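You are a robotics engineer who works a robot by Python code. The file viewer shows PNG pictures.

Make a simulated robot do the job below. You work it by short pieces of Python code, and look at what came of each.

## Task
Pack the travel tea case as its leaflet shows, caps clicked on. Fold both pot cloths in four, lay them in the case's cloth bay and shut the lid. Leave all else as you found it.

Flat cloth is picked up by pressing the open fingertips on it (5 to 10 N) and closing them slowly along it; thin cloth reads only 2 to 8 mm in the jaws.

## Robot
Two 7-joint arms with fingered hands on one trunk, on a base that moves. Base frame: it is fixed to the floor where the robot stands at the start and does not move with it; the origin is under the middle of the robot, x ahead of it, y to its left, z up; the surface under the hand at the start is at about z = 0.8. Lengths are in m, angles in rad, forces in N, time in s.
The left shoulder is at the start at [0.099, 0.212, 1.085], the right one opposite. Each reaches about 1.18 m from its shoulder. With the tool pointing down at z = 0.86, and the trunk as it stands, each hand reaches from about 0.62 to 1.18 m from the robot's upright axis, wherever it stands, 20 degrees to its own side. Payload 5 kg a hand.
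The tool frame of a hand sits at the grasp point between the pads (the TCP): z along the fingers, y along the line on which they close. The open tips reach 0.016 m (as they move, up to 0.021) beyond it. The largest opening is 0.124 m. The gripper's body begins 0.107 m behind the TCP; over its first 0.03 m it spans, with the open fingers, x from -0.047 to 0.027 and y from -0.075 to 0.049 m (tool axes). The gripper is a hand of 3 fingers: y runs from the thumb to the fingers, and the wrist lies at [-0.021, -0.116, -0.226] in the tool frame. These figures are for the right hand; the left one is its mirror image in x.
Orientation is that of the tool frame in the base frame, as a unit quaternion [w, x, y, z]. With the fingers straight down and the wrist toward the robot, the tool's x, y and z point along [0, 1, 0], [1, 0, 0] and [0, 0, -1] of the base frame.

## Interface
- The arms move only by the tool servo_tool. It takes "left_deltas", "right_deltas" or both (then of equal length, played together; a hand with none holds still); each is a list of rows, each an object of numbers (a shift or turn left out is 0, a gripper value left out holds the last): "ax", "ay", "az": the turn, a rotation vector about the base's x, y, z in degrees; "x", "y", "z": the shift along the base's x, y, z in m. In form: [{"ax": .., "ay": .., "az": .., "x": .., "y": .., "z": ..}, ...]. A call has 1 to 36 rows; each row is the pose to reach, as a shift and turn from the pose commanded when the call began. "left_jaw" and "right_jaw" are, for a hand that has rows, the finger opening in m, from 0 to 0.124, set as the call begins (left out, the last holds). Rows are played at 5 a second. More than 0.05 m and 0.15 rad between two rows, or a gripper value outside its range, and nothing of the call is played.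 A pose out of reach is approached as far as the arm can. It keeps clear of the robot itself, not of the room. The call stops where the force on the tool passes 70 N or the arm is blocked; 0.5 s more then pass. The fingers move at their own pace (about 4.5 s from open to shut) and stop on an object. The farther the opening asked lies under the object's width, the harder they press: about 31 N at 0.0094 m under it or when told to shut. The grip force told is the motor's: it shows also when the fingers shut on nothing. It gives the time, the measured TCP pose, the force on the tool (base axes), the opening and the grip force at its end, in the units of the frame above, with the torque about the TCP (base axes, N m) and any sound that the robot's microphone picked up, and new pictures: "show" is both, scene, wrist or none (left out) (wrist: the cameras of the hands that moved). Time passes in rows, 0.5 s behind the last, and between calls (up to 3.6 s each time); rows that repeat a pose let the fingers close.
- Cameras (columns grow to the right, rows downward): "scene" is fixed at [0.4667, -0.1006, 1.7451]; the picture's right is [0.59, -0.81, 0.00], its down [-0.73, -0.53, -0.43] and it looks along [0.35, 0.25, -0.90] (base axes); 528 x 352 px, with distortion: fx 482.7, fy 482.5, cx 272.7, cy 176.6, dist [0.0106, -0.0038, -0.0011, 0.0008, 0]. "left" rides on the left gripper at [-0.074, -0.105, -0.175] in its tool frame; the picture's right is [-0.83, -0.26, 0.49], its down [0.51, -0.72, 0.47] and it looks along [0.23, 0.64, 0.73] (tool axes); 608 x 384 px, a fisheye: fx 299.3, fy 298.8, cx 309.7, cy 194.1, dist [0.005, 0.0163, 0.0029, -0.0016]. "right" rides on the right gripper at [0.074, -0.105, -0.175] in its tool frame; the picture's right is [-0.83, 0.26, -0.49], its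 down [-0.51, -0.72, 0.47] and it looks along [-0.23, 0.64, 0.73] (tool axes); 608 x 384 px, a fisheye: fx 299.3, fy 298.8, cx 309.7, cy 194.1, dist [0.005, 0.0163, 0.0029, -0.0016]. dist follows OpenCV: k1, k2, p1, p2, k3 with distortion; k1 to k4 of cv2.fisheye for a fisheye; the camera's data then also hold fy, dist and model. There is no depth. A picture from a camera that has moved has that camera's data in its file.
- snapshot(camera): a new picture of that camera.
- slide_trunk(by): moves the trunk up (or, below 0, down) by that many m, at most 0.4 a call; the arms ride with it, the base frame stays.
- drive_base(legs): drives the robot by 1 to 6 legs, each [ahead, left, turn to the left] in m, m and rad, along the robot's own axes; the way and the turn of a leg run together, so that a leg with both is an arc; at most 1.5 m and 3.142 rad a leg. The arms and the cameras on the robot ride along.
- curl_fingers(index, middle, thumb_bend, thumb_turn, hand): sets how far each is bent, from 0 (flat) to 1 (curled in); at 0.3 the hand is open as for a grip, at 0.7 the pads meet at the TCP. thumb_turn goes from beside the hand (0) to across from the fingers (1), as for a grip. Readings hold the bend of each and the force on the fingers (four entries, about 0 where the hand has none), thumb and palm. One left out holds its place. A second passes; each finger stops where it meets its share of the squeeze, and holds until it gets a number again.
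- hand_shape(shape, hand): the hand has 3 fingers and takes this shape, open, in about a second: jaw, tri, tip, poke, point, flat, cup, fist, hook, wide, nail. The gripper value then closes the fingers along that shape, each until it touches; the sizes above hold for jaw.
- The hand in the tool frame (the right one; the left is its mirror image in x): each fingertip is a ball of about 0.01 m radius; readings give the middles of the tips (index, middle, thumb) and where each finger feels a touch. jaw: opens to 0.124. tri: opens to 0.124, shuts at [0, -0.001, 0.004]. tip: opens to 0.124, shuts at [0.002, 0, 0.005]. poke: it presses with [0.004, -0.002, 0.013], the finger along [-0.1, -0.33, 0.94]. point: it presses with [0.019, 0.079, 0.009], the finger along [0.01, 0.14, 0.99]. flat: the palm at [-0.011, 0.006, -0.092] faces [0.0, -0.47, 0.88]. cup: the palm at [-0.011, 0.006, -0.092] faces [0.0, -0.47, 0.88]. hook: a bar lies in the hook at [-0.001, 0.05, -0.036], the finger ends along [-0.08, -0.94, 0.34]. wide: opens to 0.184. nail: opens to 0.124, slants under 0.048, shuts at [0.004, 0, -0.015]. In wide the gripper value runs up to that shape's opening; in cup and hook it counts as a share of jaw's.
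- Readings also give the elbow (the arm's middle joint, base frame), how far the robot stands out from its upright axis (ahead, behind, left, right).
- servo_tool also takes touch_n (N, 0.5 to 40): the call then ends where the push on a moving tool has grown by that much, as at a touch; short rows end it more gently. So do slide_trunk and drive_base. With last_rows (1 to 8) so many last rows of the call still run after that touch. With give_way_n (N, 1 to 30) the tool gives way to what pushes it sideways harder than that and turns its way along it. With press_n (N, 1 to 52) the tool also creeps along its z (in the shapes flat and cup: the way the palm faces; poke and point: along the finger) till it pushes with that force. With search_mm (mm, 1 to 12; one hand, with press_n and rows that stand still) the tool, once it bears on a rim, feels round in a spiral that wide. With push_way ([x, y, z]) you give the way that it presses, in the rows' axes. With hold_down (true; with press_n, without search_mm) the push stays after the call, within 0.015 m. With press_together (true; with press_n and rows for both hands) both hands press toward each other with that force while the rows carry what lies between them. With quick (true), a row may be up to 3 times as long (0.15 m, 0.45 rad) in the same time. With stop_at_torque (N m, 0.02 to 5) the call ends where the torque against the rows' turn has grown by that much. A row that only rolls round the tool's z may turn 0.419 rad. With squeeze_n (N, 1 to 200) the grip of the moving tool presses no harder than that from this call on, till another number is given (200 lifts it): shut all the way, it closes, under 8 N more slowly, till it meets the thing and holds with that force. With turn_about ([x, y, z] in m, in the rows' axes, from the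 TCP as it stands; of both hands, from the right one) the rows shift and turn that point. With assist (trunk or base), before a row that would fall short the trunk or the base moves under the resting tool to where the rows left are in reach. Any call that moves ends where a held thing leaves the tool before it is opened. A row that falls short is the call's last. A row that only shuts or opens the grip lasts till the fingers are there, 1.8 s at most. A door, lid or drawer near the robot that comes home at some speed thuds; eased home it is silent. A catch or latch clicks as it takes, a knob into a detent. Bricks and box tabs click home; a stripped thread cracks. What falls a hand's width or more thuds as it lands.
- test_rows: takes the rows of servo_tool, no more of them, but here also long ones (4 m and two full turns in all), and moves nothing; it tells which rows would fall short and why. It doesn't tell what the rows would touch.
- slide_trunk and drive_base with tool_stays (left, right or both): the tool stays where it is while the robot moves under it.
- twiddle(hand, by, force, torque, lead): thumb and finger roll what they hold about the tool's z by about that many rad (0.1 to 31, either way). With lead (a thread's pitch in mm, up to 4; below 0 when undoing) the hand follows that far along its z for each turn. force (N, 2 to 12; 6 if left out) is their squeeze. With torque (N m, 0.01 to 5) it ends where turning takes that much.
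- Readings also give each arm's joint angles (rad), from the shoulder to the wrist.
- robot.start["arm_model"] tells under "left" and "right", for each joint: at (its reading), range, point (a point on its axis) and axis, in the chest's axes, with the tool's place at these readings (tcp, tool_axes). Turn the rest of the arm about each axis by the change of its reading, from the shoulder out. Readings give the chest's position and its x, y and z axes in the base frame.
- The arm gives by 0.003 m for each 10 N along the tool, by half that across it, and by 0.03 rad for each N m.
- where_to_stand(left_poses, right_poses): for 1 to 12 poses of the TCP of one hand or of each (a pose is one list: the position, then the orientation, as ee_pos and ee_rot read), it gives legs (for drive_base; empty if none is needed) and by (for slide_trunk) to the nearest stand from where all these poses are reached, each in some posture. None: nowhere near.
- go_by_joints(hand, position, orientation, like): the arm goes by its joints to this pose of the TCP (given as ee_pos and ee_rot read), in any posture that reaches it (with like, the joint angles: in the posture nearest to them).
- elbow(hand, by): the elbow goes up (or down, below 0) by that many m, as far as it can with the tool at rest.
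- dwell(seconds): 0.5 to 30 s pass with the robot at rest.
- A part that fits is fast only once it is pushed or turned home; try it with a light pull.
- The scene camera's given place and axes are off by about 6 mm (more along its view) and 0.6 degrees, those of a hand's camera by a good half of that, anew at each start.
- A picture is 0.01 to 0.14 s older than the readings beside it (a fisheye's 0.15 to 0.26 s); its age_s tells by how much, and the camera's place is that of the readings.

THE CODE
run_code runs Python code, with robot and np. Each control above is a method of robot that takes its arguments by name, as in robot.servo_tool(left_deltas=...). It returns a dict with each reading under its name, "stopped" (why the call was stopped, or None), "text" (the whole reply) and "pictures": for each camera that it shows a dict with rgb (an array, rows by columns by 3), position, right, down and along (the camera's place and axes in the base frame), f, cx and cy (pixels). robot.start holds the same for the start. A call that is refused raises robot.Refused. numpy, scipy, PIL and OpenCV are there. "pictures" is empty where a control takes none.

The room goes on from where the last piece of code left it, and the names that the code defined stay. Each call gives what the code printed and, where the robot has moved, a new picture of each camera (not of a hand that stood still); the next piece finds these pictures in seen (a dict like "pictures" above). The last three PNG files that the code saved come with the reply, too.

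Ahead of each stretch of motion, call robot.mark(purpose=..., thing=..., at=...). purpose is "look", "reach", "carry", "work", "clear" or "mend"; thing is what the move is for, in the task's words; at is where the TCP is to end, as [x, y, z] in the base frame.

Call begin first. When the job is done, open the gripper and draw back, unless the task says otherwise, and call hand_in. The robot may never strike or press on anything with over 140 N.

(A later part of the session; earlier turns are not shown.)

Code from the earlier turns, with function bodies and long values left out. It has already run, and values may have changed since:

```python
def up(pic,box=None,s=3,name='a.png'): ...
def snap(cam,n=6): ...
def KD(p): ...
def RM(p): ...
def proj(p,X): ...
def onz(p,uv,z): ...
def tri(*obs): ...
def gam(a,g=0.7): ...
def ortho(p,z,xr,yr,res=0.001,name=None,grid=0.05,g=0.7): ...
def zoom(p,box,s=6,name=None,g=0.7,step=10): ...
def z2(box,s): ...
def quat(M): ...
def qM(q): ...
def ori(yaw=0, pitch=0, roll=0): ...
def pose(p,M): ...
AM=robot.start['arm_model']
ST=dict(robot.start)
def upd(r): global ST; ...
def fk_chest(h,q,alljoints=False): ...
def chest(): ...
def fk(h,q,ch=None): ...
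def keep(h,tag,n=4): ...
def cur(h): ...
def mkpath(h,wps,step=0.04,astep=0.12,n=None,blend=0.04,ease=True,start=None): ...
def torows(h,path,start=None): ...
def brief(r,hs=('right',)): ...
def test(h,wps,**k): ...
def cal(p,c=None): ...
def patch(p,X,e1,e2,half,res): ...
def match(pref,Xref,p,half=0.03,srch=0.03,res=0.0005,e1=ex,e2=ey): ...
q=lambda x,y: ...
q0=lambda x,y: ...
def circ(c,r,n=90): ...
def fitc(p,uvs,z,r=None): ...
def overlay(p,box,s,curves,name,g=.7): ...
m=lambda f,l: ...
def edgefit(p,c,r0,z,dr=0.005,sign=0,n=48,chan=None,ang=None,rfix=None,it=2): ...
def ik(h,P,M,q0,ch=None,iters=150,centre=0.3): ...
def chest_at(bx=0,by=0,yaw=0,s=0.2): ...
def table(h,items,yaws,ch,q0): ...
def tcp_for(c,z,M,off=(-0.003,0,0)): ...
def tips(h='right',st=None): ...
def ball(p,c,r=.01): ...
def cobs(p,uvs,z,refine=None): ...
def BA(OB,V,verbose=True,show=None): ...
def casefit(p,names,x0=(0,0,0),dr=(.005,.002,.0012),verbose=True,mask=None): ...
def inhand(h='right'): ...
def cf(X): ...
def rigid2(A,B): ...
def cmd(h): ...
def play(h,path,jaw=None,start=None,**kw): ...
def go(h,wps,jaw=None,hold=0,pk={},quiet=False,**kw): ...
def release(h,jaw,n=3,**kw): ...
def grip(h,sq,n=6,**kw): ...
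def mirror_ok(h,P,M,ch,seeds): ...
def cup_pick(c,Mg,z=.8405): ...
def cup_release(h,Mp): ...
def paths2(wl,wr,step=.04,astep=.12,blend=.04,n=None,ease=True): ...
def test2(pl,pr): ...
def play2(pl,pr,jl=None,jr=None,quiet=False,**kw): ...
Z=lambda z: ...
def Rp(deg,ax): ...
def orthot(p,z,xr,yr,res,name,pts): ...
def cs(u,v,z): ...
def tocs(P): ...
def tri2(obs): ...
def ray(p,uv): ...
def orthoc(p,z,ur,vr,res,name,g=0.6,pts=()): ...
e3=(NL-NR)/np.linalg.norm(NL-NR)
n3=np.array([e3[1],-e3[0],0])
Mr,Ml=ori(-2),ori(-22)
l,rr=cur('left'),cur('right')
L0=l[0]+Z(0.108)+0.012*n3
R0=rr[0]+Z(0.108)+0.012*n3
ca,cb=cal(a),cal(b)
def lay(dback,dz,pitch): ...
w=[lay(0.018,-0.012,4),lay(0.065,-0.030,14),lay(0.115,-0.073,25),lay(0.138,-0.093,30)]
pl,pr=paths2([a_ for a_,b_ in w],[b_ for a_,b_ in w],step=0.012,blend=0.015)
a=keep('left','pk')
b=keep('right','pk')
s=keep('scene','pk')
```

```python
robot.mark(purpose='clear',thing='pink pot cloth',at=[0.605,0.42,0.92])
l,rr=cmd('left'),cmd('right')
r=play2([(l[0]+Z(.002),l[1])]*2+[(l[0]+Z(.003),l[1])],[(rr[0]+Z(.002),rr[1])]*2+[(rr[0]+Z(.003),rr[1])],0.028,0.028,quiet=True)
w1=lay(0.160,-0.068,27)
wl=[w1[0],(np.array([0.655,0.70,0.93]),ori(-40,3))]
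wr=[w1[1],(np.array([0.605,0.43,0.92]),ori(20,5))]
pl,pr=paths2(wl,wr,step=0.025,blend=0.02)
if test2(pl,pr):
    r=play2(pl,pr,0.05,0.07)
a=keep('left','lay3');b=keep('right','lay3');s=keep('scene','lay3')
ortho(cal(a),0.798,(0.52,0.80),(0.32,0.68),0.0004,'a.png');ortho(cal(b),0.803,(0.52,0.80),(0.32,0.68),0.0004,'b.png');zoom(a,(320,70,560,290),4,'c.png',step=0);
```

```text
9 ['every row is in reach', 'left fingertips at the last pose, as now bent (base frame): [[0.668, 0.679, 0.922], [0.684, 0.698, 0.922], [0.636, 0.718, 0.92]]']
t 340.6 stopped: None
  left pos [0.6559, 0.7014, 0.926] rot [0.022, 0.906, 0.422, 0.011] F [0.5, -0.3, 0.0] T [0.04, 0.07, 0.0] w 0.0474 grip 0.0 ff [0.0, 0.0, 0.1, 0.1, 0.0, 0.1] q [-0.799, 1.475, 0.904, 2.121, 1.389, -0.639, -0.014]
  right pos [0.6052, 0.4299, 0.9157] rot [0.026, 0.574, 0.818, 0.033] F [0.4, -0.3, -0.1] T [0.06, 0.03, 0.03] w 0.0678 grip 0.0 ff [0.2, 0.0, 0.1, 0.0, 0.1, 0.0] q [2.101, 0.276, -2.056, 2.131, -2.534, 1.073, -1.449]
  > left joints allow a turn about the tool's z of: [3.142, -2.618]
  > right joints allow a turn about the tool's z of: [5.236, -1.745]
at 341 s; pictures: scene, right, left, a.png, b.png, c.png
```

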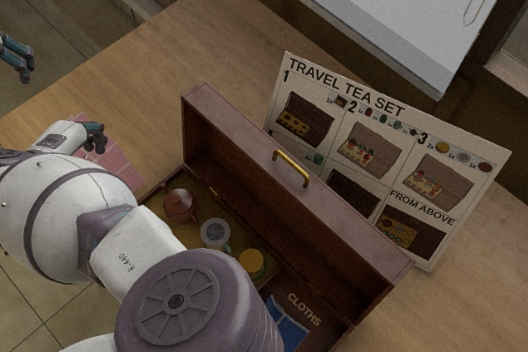

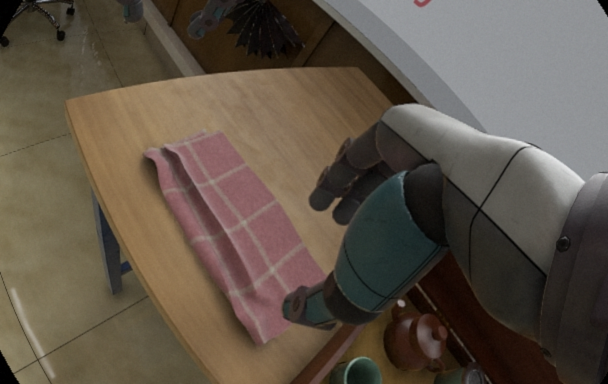

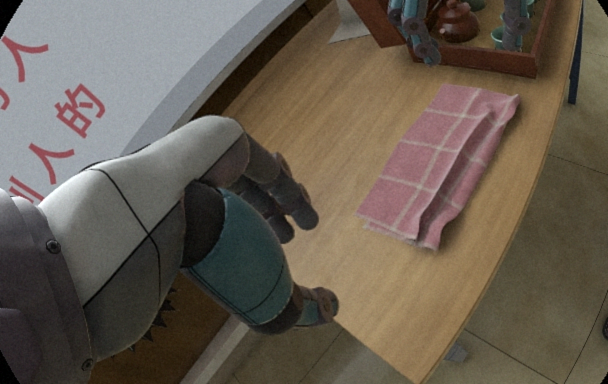

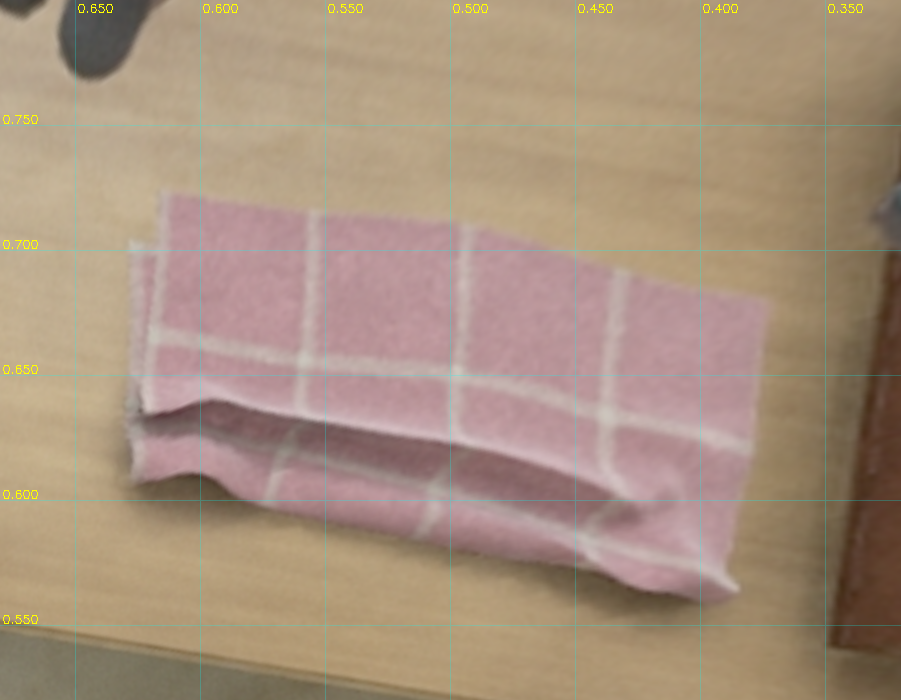

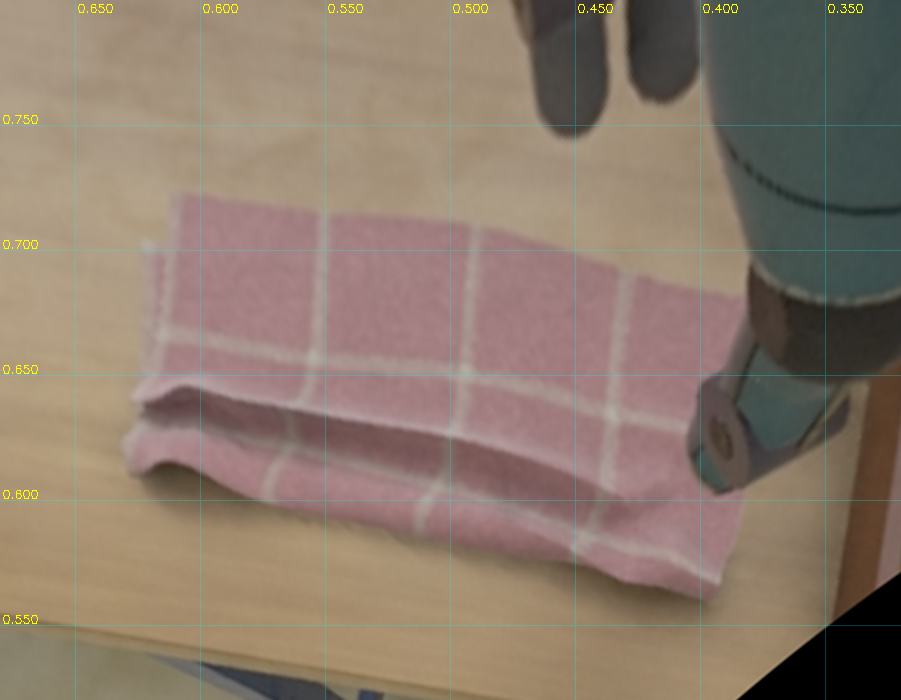

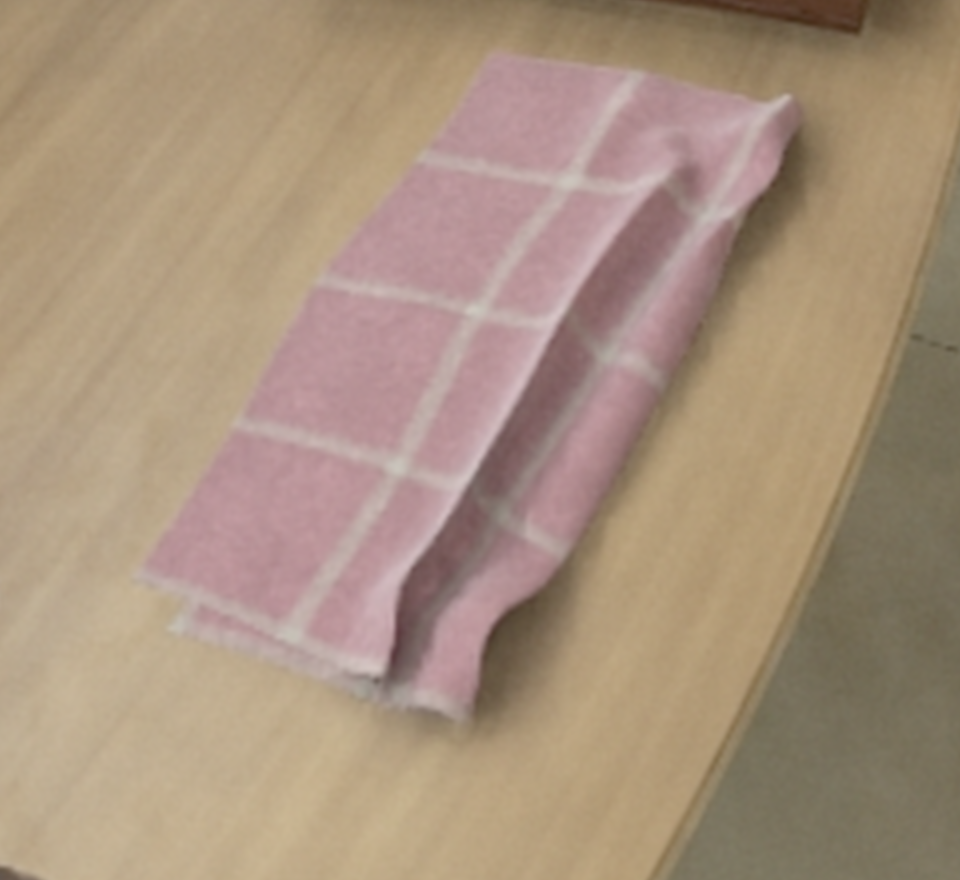

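```python
cB=np.array([0.643,0.500,0.0]);MB=ori(80)
robot.mark(purpose='reach',thing='pink pot cloth',at=[0.643,0.500,0.828])
w=[(cB+np.array([-0.005,-0.012,0.88]),ori(72)),(cB+Z(0.85),MB),(cB+Z(0.828),MB)]
path=mkpath('right',w,step=0.025,astep=0.125,blend=0.03,start=cmd('right'))
t=robot.test_rows(right_deltas=torows('right',path,cmd('right')));print(t['text'][:200])
r=play('right',path);brief(r,('right',))
b=keep('right','p2')
orthot(b,0.806,(0.52,0.76),(0.36,0.68),0.0004,'b.png',list(tips('right'))+[cur('right')[0]])
```

```text
every row is in reach
right fingertips at the last pose, as now bent (base frame): [[0.642, 0.546, 0.818], [0.667, 0.541, 0.818], [0.635, 0.455, 0.82]]
t 343.6 stopped: None
  right pos [0.6432, 0.5003, 0.8234] rot [0.002, 0.091, 0.996, -0.002] F [-0.2, -0.2, 0.2] T [0.03, -0.05, -0.04] w 0.0678 grip 0.0 ff [0.1, 0.0, 0.0, 0.1, 0.0, 0.1] q [2.304, -0.154, -2.543, 1.646, -2.37, -0.143, -2.051]
  > right joints allow a turn about the tool's z of: [3.142, -0.349]
at 344 s; pictures: scene, right, b.png
```

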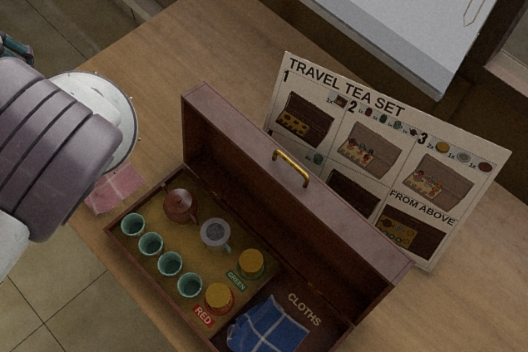

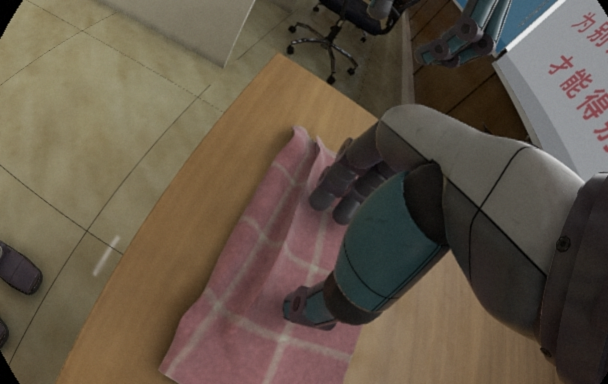

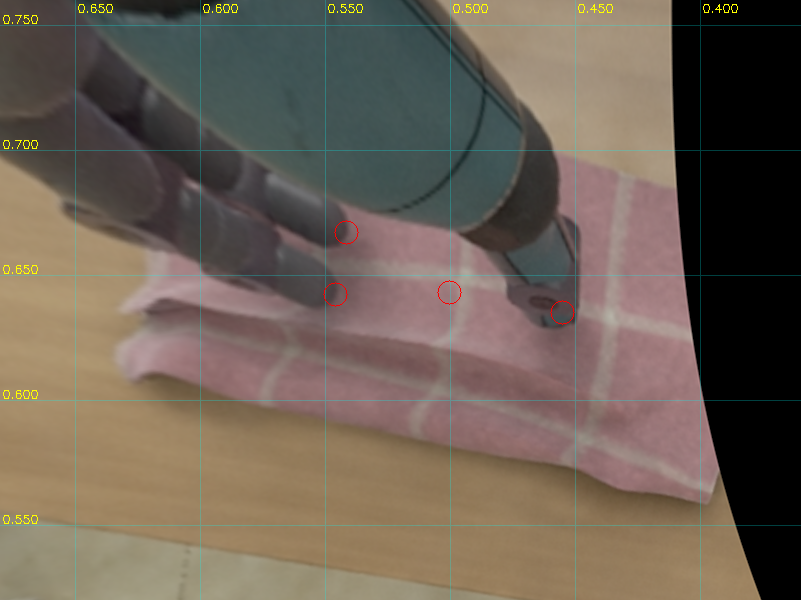

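```python
robot.mark(purpose='work',thing='pink pot cloth',at=[0.643,0.500,0.817])
r=play('right',[cmd('right')]*5,press_n=8);brief(r,('right',))
r=play('right',[cmd('right')]*10,0.02,press_n=8,squeeze_n=20);brief(r,('right',))
a=keep('left','p2');b=keep('right','p2')
zoom(a,(340,60,560,280),4,'a.png',step=0);zoom(b,(140,110,440,384),3,'b.png',step=0);
```

```text
t 344.8 stopped: None
  right pos [0.6429, 0.5001, 0.8172] rot [0.002, 0.091, 0.996, 0.001] F [-1.1, 0.3, 8.0] T [0.1, -0.1, -0.01] w 0.0682 grip 0.1 ff [0.0, 0.1, 0.0, 0.0, 0.0, 0.0] q [2.286, -0.148, -2.539, 1.637, -2.375, -0.138, -2.059]
  > left_mean force: [0.35, -0.06, 0.09]
  > right_mean force: [-0.07, -0.11, 3.21]
  > right joints allow a turn about the tool's z of: [3.142, 0.0]
t 348.0 stopped: None
  right pos [0.6427, 0.4997, 0.8168] rot [0.001, 0.091, 0.996, 0.0] F [-0.3, -0.7, 9.3] T [0.14, 0.07, 0.0] w 0.0122 grip 0.7 ff [0.2, 0.1, 0.0, 0.0, 1.4, 0.1] q [2.286, -0.15, -2.541, 1.637, -2.374, -0.14, -2.058]
  > left_mean force: [0.38, -0.22, 0.05]
  > right_mean force: [0.25, 0.02, 7.26]
  > right_touch: [-, -, [0.0053, -0.0201, 0.0159]]
  > right joints allow a turn about the tool's z of: [3.142, 0.0]
at 348 s; pictures: scene, right, a.png, b.png
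```

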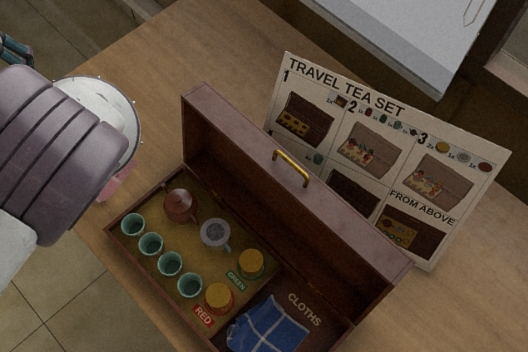

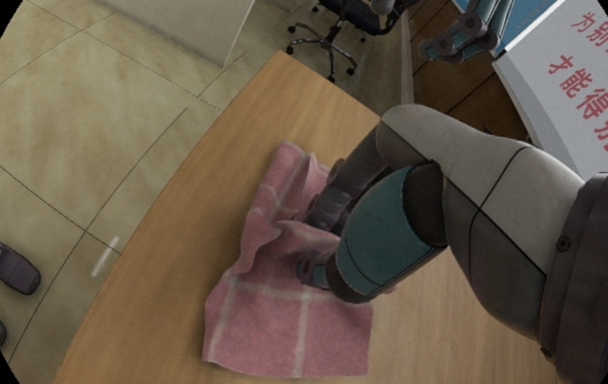

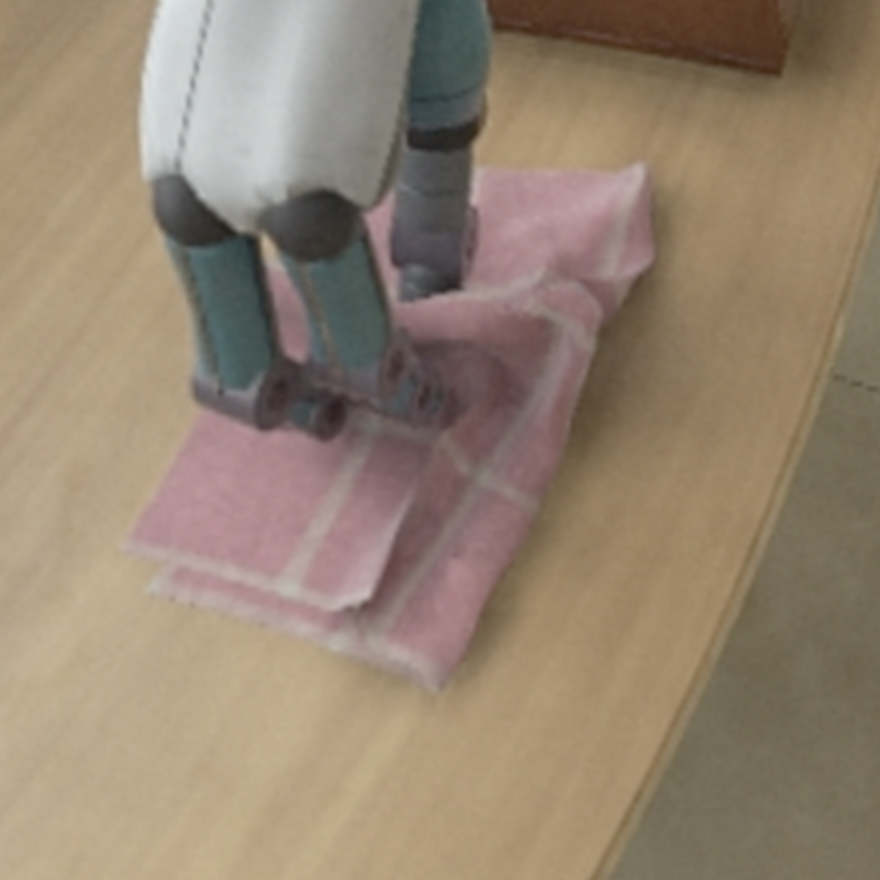

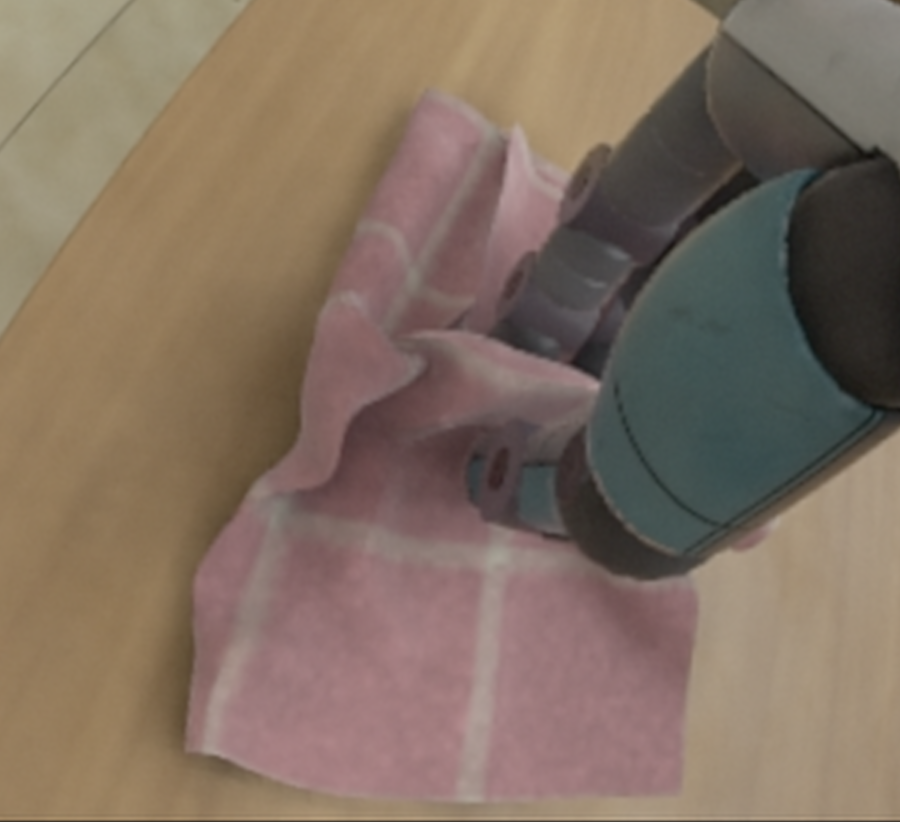

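```python
r=play('right',[cmd('right')]*6,0.0,press_n=6,squeeze_n=20);brief(r,('right',))
p0=cur('right')[0].copy()
robot.mark(purpose='carry',thing='pink pot cloth',at=list(cs(-0.10,-0.125,0.85)))
r=go('right',[(p0+Z(0.125),MB)],pk=dict(step=0.014))
a=keep('left','p2');b=keep('right','p2')
zoom(a,(320,0,560,260),4,'a.png',step=0);zoom(b,(140,110,440,384),3,'b.png',step=0);
```

```text
t 349.6 stopped: None
  right pos [0.6426, 0.5001, 0.816] rot [0.001, 0.091, 0.996, 0.0] F [-0.3, 0.1, 6.1] T [0.08, 0.0, -0.04] w 0.0077 grip 19.6 ff [0.1, 0.1, 0.0, 0.1, 0.0, 0.0] q [2.286, -0.15, -2.543, 1.635, -2.374, -0.138, -2.058]
  > left_mean force: [0.35, -0.23, 0.05]
  > right_mean force: [0.13, 0.19, 6.03]
  > right joints allow a turn about the tool's z of: [3.142, 0.0]
t 352.3 stopped: None
  right pos [0.6435, 0.5, 0.9397] rot [0.002, 0.087, 0.996, 0.0] F [0.0, -0.2, -0.1] T [0.05, -0.02, -0.03] w 0.0077 grip 20.3 ff [0.1, 0.0, 0.1, 0.0, 0.0, 0.1] q [2.494, -0.093, -2.461, 1.738, -2.819, -0.204, -1.531]
  > right joints allow a turn about the tool's z of: [6.283, -0.698]
at 353 s; pictures: scene, right, a.png, b.png
```

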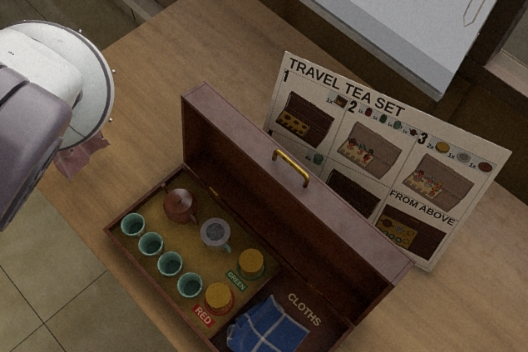

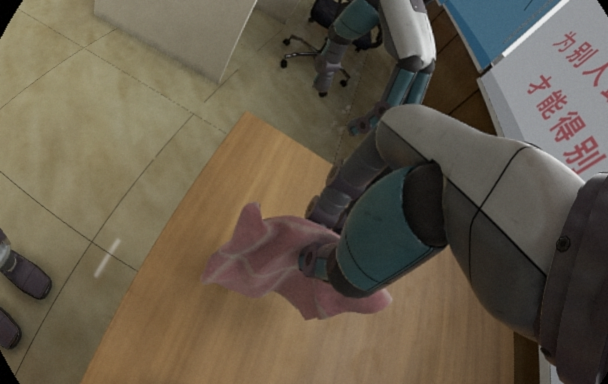

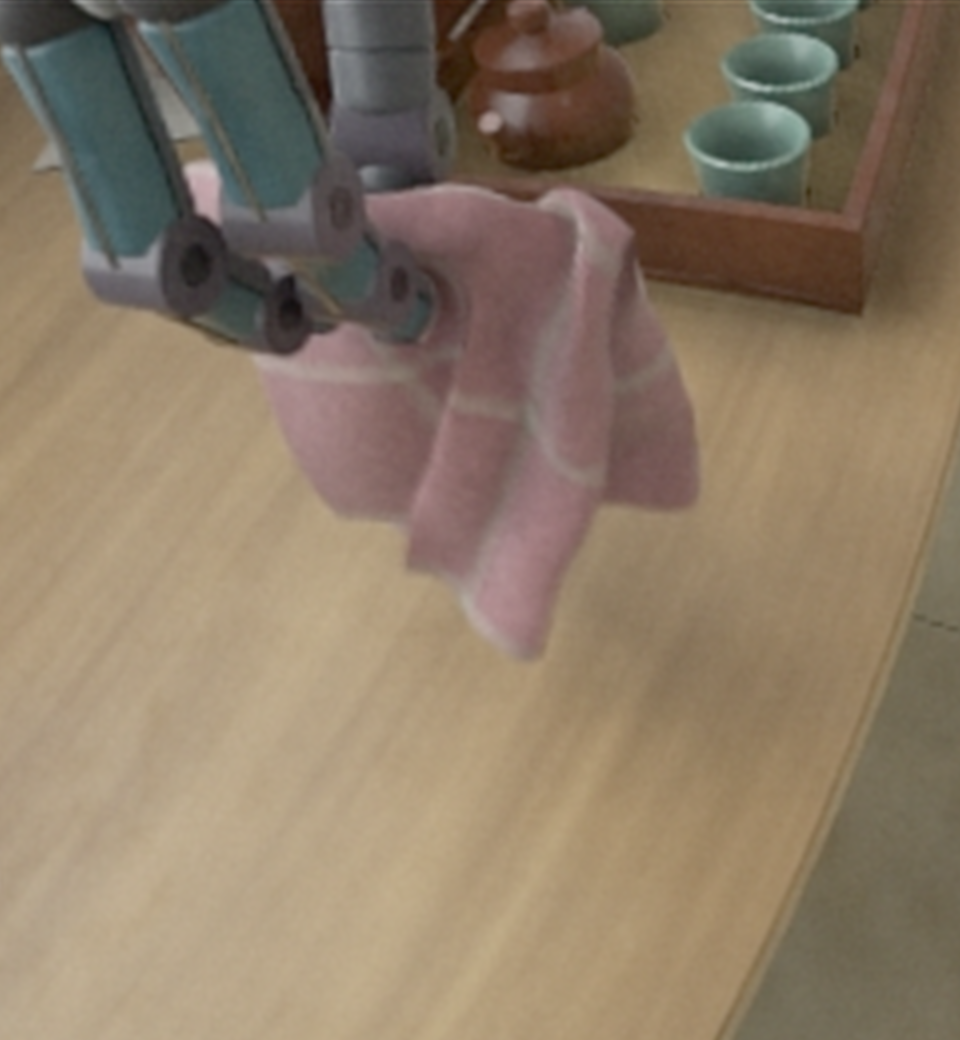

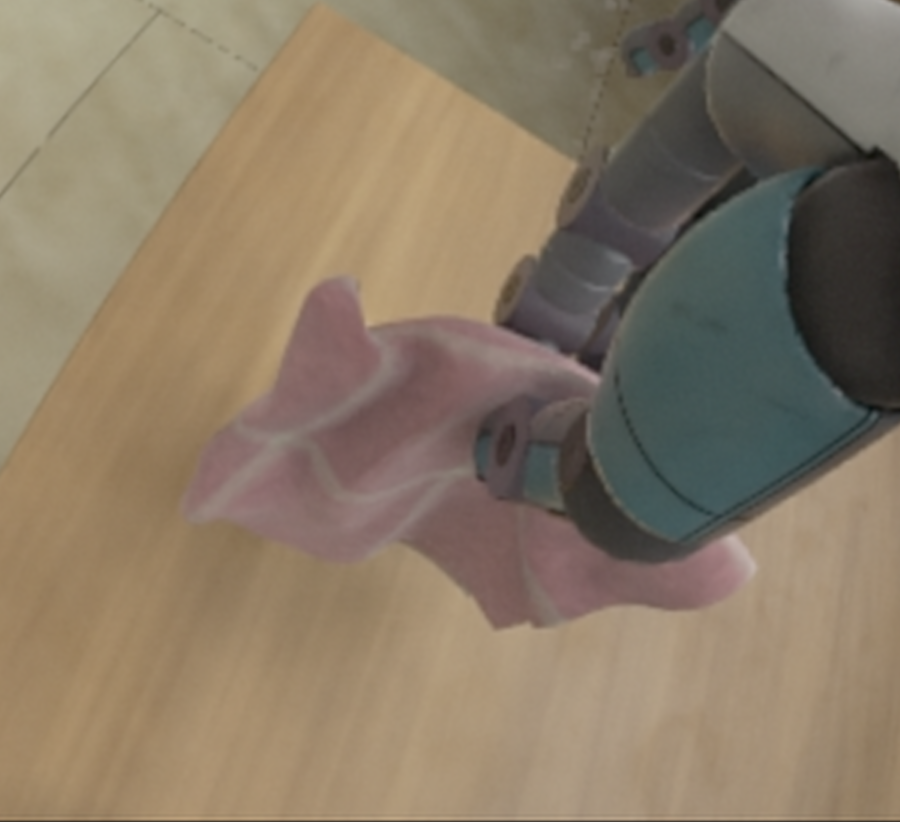

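```python
w=[(np.array([0.63,0.43,1.0]),ori(60)),(cs(-0.07,0.15,1.01),ori(22,3)),(cs(-0.04,-0.085,1.0),ori(-5,8)),(cs(0.014,-0.122,0.95),ori(-8.7,10))]
path=mkpath('right',w,step=0.03,astep=0.11,blend=0.06,start=cmd('right'))
t=robot.test_rows(right_deltas=torows('right',path,cmd('right')));print(len(path),t['text'][:100])
r=play('right',path);brief(r,('right',))
b=keep('right','bay');s=keep('scene','bay')
zoom(b,(140,110,440,384),3,'b.png',step=20);zoom(s,(180,192,400,352),4,'c.png',step=20);
```

```text
23 every row is in reach
right fingertips at the last pose, as now bent (base frame): [[0.666, -0.051, 
t 357.9 stopped: None
  right pos [0.6551, -0.0593, 0.9482] rot [0.066, 0.755, 0.65, 0.055] F [0.1, 0.1, 0.0] T [-0.01, 0.01, -0.01] w 0.0058 grip 19.9 ff [0.1, 0.1, 0.1, 0.0, 0.0, 0.1] q [2.145, 1.175, -2.087, 2.096, -2.55, 0.836, -1.806]
  > right joints allow a turn about the tool's z of: [5.411, -0.524]
at 358 s; pictures: scene, right, b.png, c.png
```

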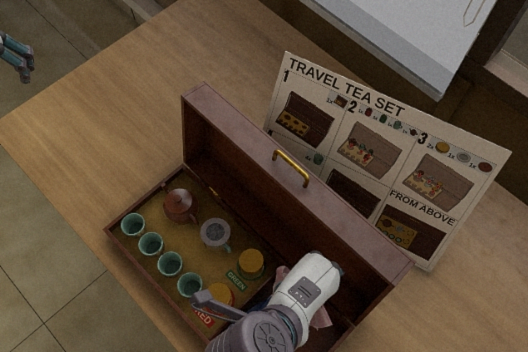

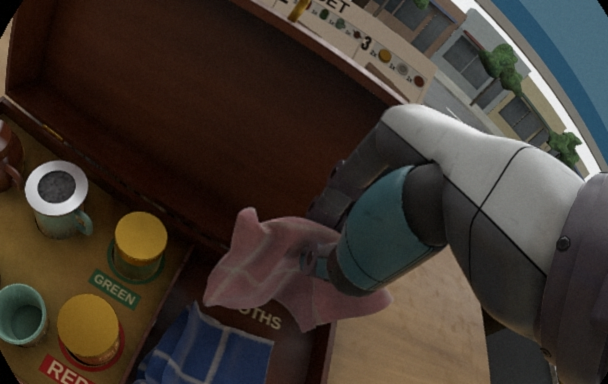

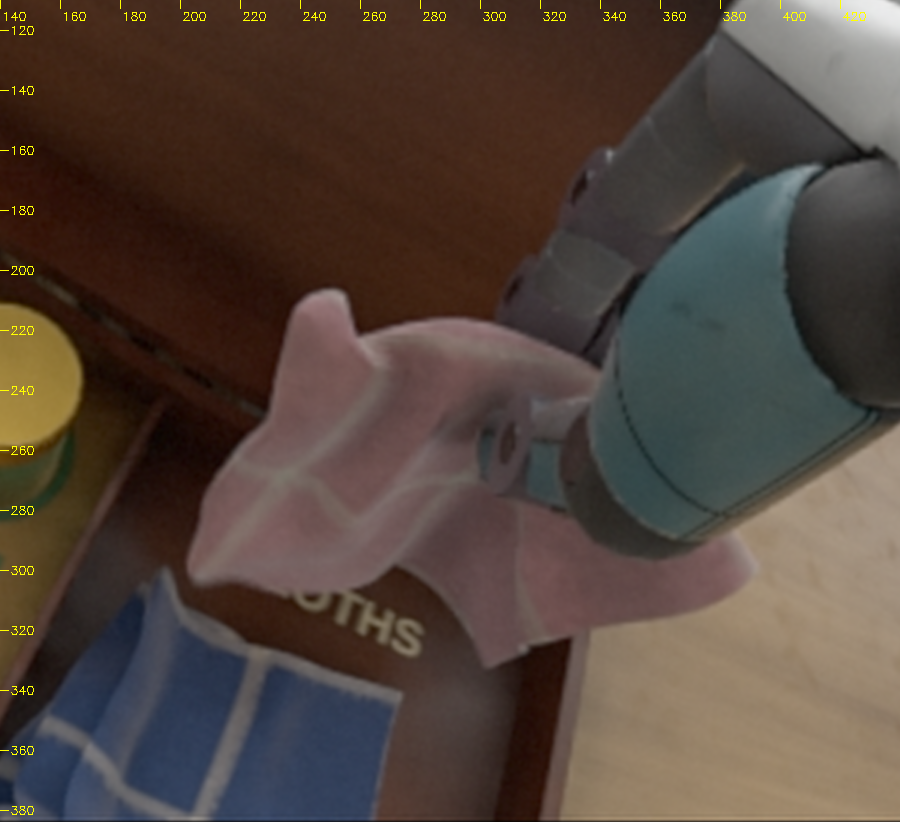

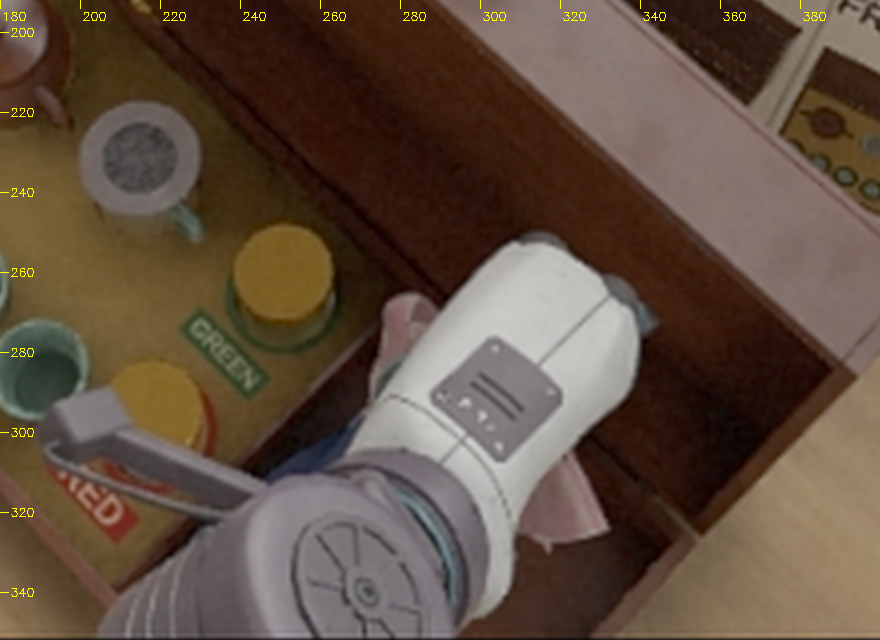

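```python
cb,cs_=cal(b),cal(s)
for u1,u2 in [((392,299),(332,324)),((302,332),(317,329)),((247,207),(280,266))]:
    X,er=tri((cb,u1),(cs_,u2));print(tocs(X),er)
for uv in [(203,302),(255,307)]:
    print(uv,[tocs(onz(cb,uv,z)) for z in (0.84,0.86,0.88)])
print(AM['right']['range'])
q0=np.array(ST['right_joint angles'])
def scan(P,M,q):
    qq,e_,mg=ik('right',P,M,q,None,120);return qq,e_,mg
for yaw in (-8.7,0,6):
  for pit in (5,12,20):
    q=q0.copy()
    for u,z in [(0.0,0.9),(-0.04,0.89),(-0.07,0.875),(-0.09,0.857)]:
        q,e_,mg=scan(cs(u,-0.122,z),ori(yaw,pit),q)
    print(yaw,pit,q.round(2),round(e_,4),mg.min().round(2))
```

```text
[-0.0012 -0.1878  0.9559] [[-0.4, -1.5], [-0.1, 0.8]]
[-0.0053 -0.1721  0.8514] [[-0.1, -0.5], [-0.1, 0.3]]
[ 0.0102 -0.062   0.9525] [[-0.1, -0.2], [0.0, 0.1]]
(203, 302) [array([-0.0165, -0.075 ,  0.84  ]), array([-0.0248, -0.0728,  0.86  ]), array([-0.033 , -0.0706,  0.88  ])]
(255, 307) [array([ 0.0033, -0.1228,  0.84  ]), array([-0.0064, -0.1169,  0.86  ]), array([-0.0162, -0.111 ,  0.88  ])]
[[-1.15192, 2.96706], [-0.40143, 2.56563], [-2.56563, 2.56563], [0.03491, 2.51327], [-2.86234, 2.86234], [-2.00713, 2.00713], [-3.00197, 3.00197]]
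-8.7 5 [ 1.66  1.3  -1.76  2.22 -2.71  0.91 -1.82] 0.0 0.16
-8.7 12 [ 0.65  1.22 -0.69  2.26 -2.83  0.96 -2.05] 0.0 0.03
-8.7 20 [ 0.21  0.64 -0.02  2.27 -2.85  1.   -2.71] 0.0 0.01
0 5 [ 1.7   1.33 -1.8   2.2  -2.64  0.77 -2.  ] 0.0 0.23
0 12 [ 0.66  1.27 -0.69  2.22 -2.73  0.8  -2.2 ] 0.0 0.13
0 20 [ 0.2   0.86 -0.08  2.24 -2.7   0.84 -2.68] 0.0 0.16
6 5 [ 1.83  1.33 -1.94  2.17 -2.58  0.66 -2.1 ] 0.0 0.29
6 12 [ 0.9   1.34 -0.97  2.2  -2.68  0.66 -2.22] 0.0 0.18
6 20 [ 0.22  1.02 -0.16  2.21 -2.62  0.7  -2.66] 0.0 0.24
at 358 s; pictures: none, as the robot has not moved
```

```python
Mb=ori(-8.7,8)
w=[(cs(0.012,-0.125,0.925),Mb),(cs(0.011,-0.125,0.897),Mb),(cs(-0.045,-0.125,0.886),ori(-8.7,7))]
r=go('right',w,pk=dict(step=0.011,blend=0.012))
b=keep('right','bay');s=keep('scene','bay')
zoom(b,(140,110,440,384),3,'b.png',step=0);zoom(s,(180,192,400,352),4,'c.png',step=0);
```

```text
t 361.1 stopped: None
  right pos [0.596, -0.053, 0.8841] rot [0.046, 0.756, 0.651, 0.037] F [0.1, -0.3, 0.0] T [0.05, 0.0, 0.02] w 0.0058 grip 19.8 ff [0.1, 0.0, 0.0, 0.0, 0.1, 0.0] q [2.046, 1.225, -2.121, 2.162, -2.672, 0.843, -1.737]
  > right joints allow a turn about the tool's z of: [5.411, -0.698]
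at 361 s; pictures: scene, right, b.png, c.png
```

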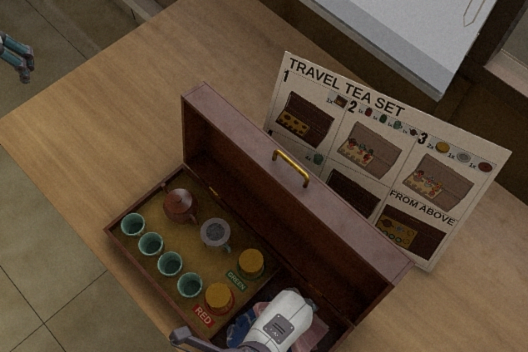

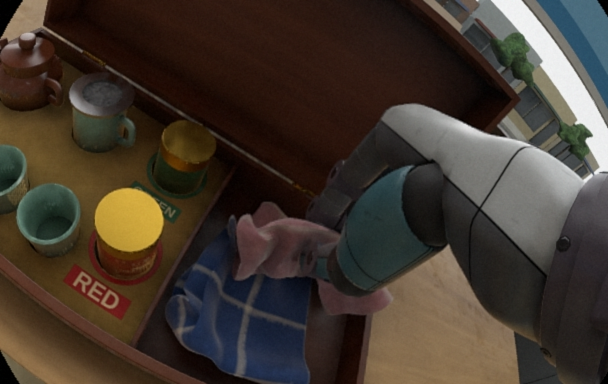

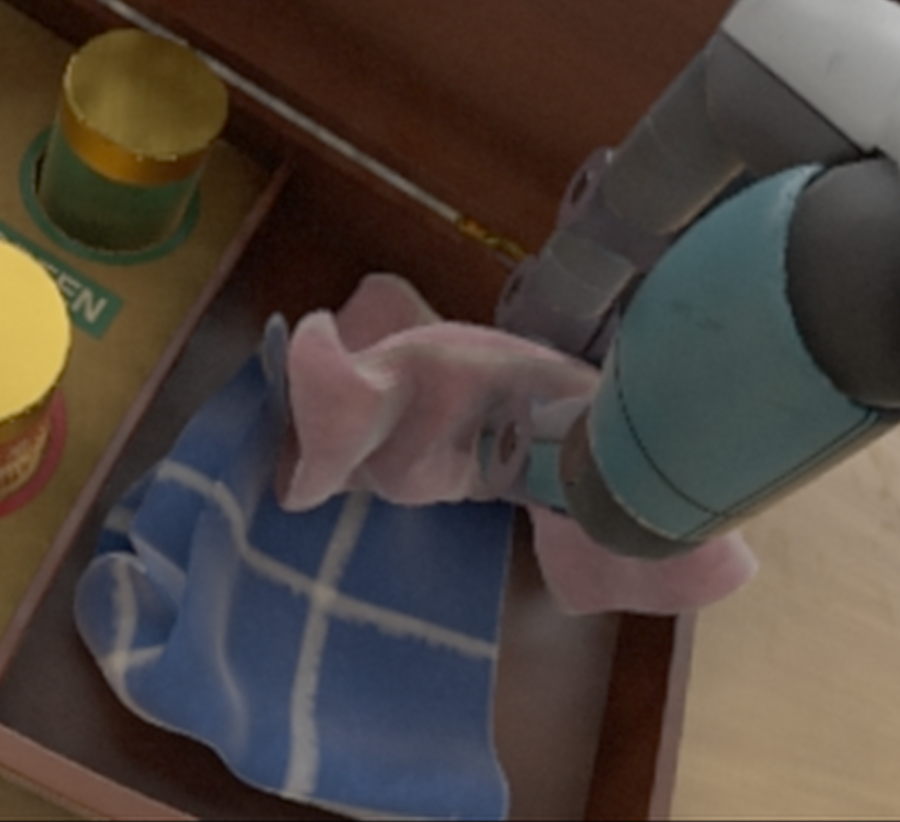

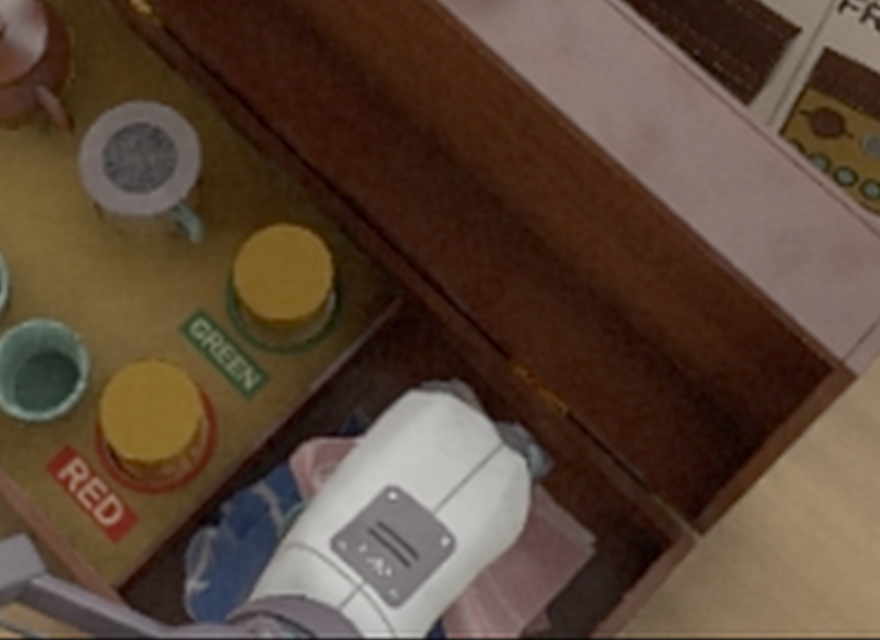

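```python
w=[(cs(-0.072,-0.125,0.872),ori(-8.7,7)),(cs(-0.092,-0.125,0.852),ori(-8.7,7))]
r=go('right',w,pk=dict(step=0.011,blend=0.012))
b=keep('right','bay');s=keep('scene','bay')
zoom(b,(140,110,440,384),3,'b.png',step=0);zoom(s,(180,192,400,352),4,'c.png',step=0);
```

```text
t 363.0 stopped: None
  right pos [0.5496, -0.0457, 0.8499] rot [0.046, 0.756, 0.651, 0.037] F [-0.1, -0.1, 0.0] T [0.03, -0.04, 0.01] w 0.0058 grip 20.4 ff [0.0, 0.1, 0.0, 0.1, 0.1, 0.1] q [1.904, 1.285, -2.073, 2.227, -2.813, 0.864, -1.682]
  > right joints allow a turn about the tool's z of: [5.411, -0.698]
at 363 s; pictures: scene, right, b.png, c.png
```

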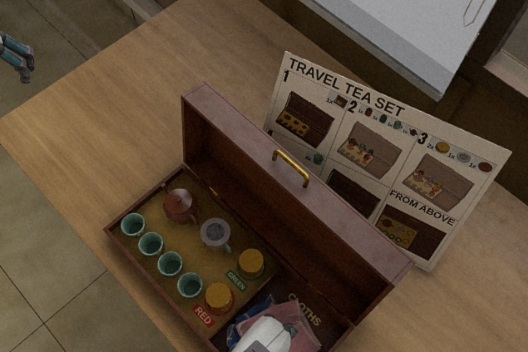

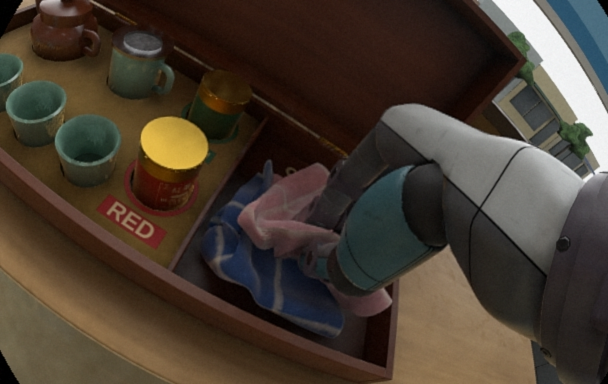

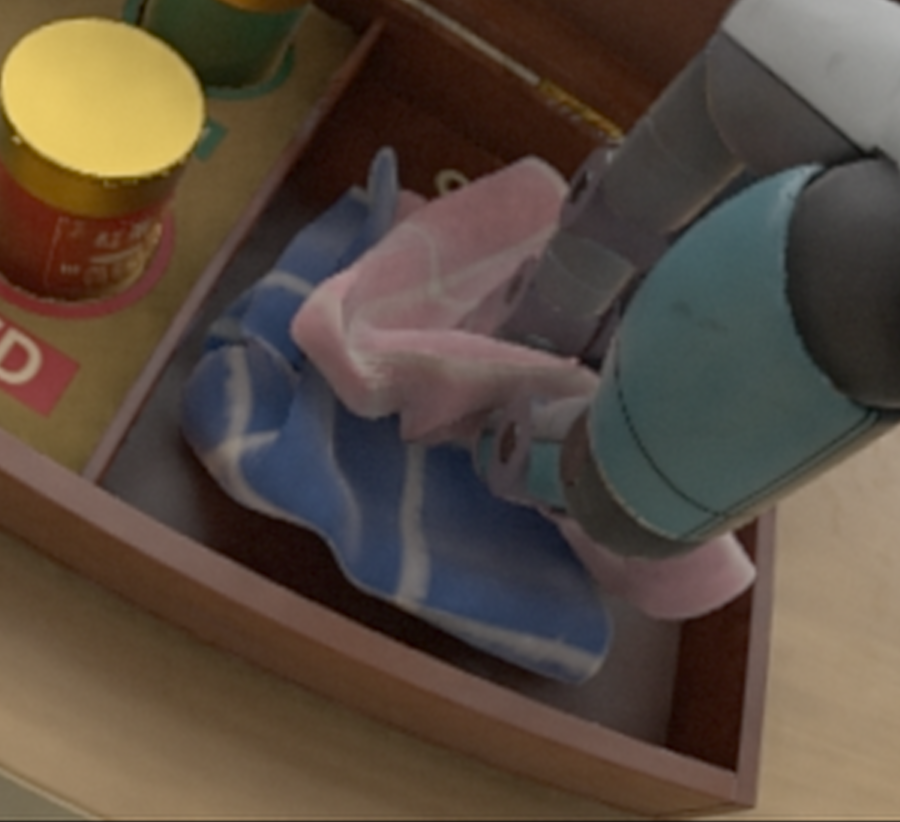

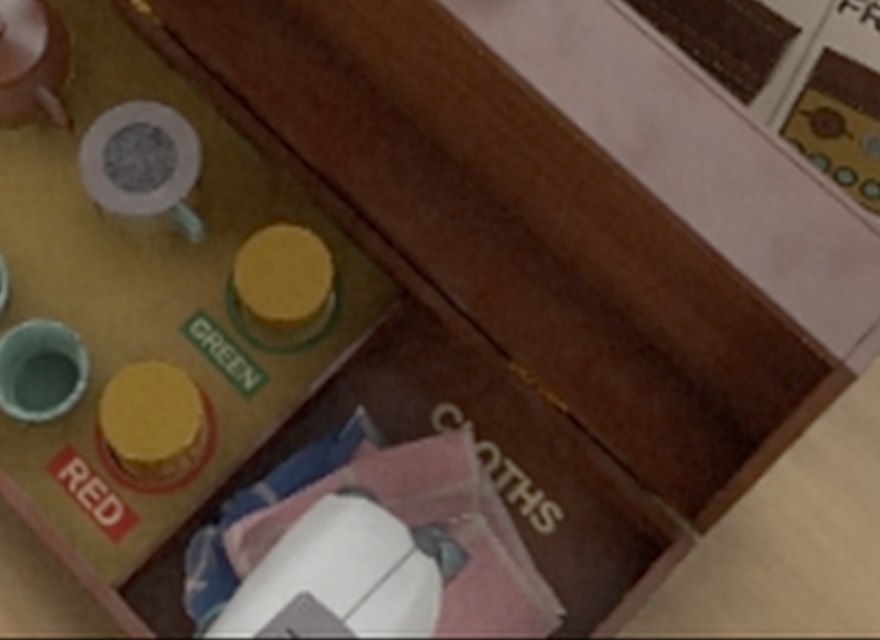

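```python
robot.mark(purpose='clear',thing='pink pot cloth',at=list(cs(-0.09,-0.115,0.925)))
c0=cmd('right')
r=play('right',[(c0[0]+Z(.001),c0[1]),(c0[0]+Z(.002),c0[1]),(c0[0]+Z(.003),c0[1])],0.028)
r=go('right',[(cs(-0.104,-0.125,0.88),ori(-8.7,6)),(cs(-0.092,-0.115,0.928),ori(-8.7,6))],pk=dict(step=0.022))
b=keep('right','bay2');s=keep('scene','bay2')
zoom(b,(140,110,440,384),3,'b.png',step=0);zoom(s,(180,192,400,352),4,'c.png',step=0);orthoc(b,0.83,(-0.18,0.07),(-0.25,0.0),0.0003,'a.png')
```

```text
t 365.7 stopped: None
  right pos [0.5515, -0.036, 0.9257] rot [0.041, 0.757, 0.652, 0.033] F [-0.2, -0.1, 0.5] T [0.01, -0.01, 0.0] w 0.0275 grip 0.0 ff [0.1, 0.0, 0.1, 0.1, 0.0, 0.0] q [2.075, 1.321, -2.063, 2.309, -2.597, 0.941, -1.81]
  > right joints allow a turn about the tool's z of: [5.411, -0.698]
at 366 s; pictures: scene, right, b.png, c.png, a.png
```

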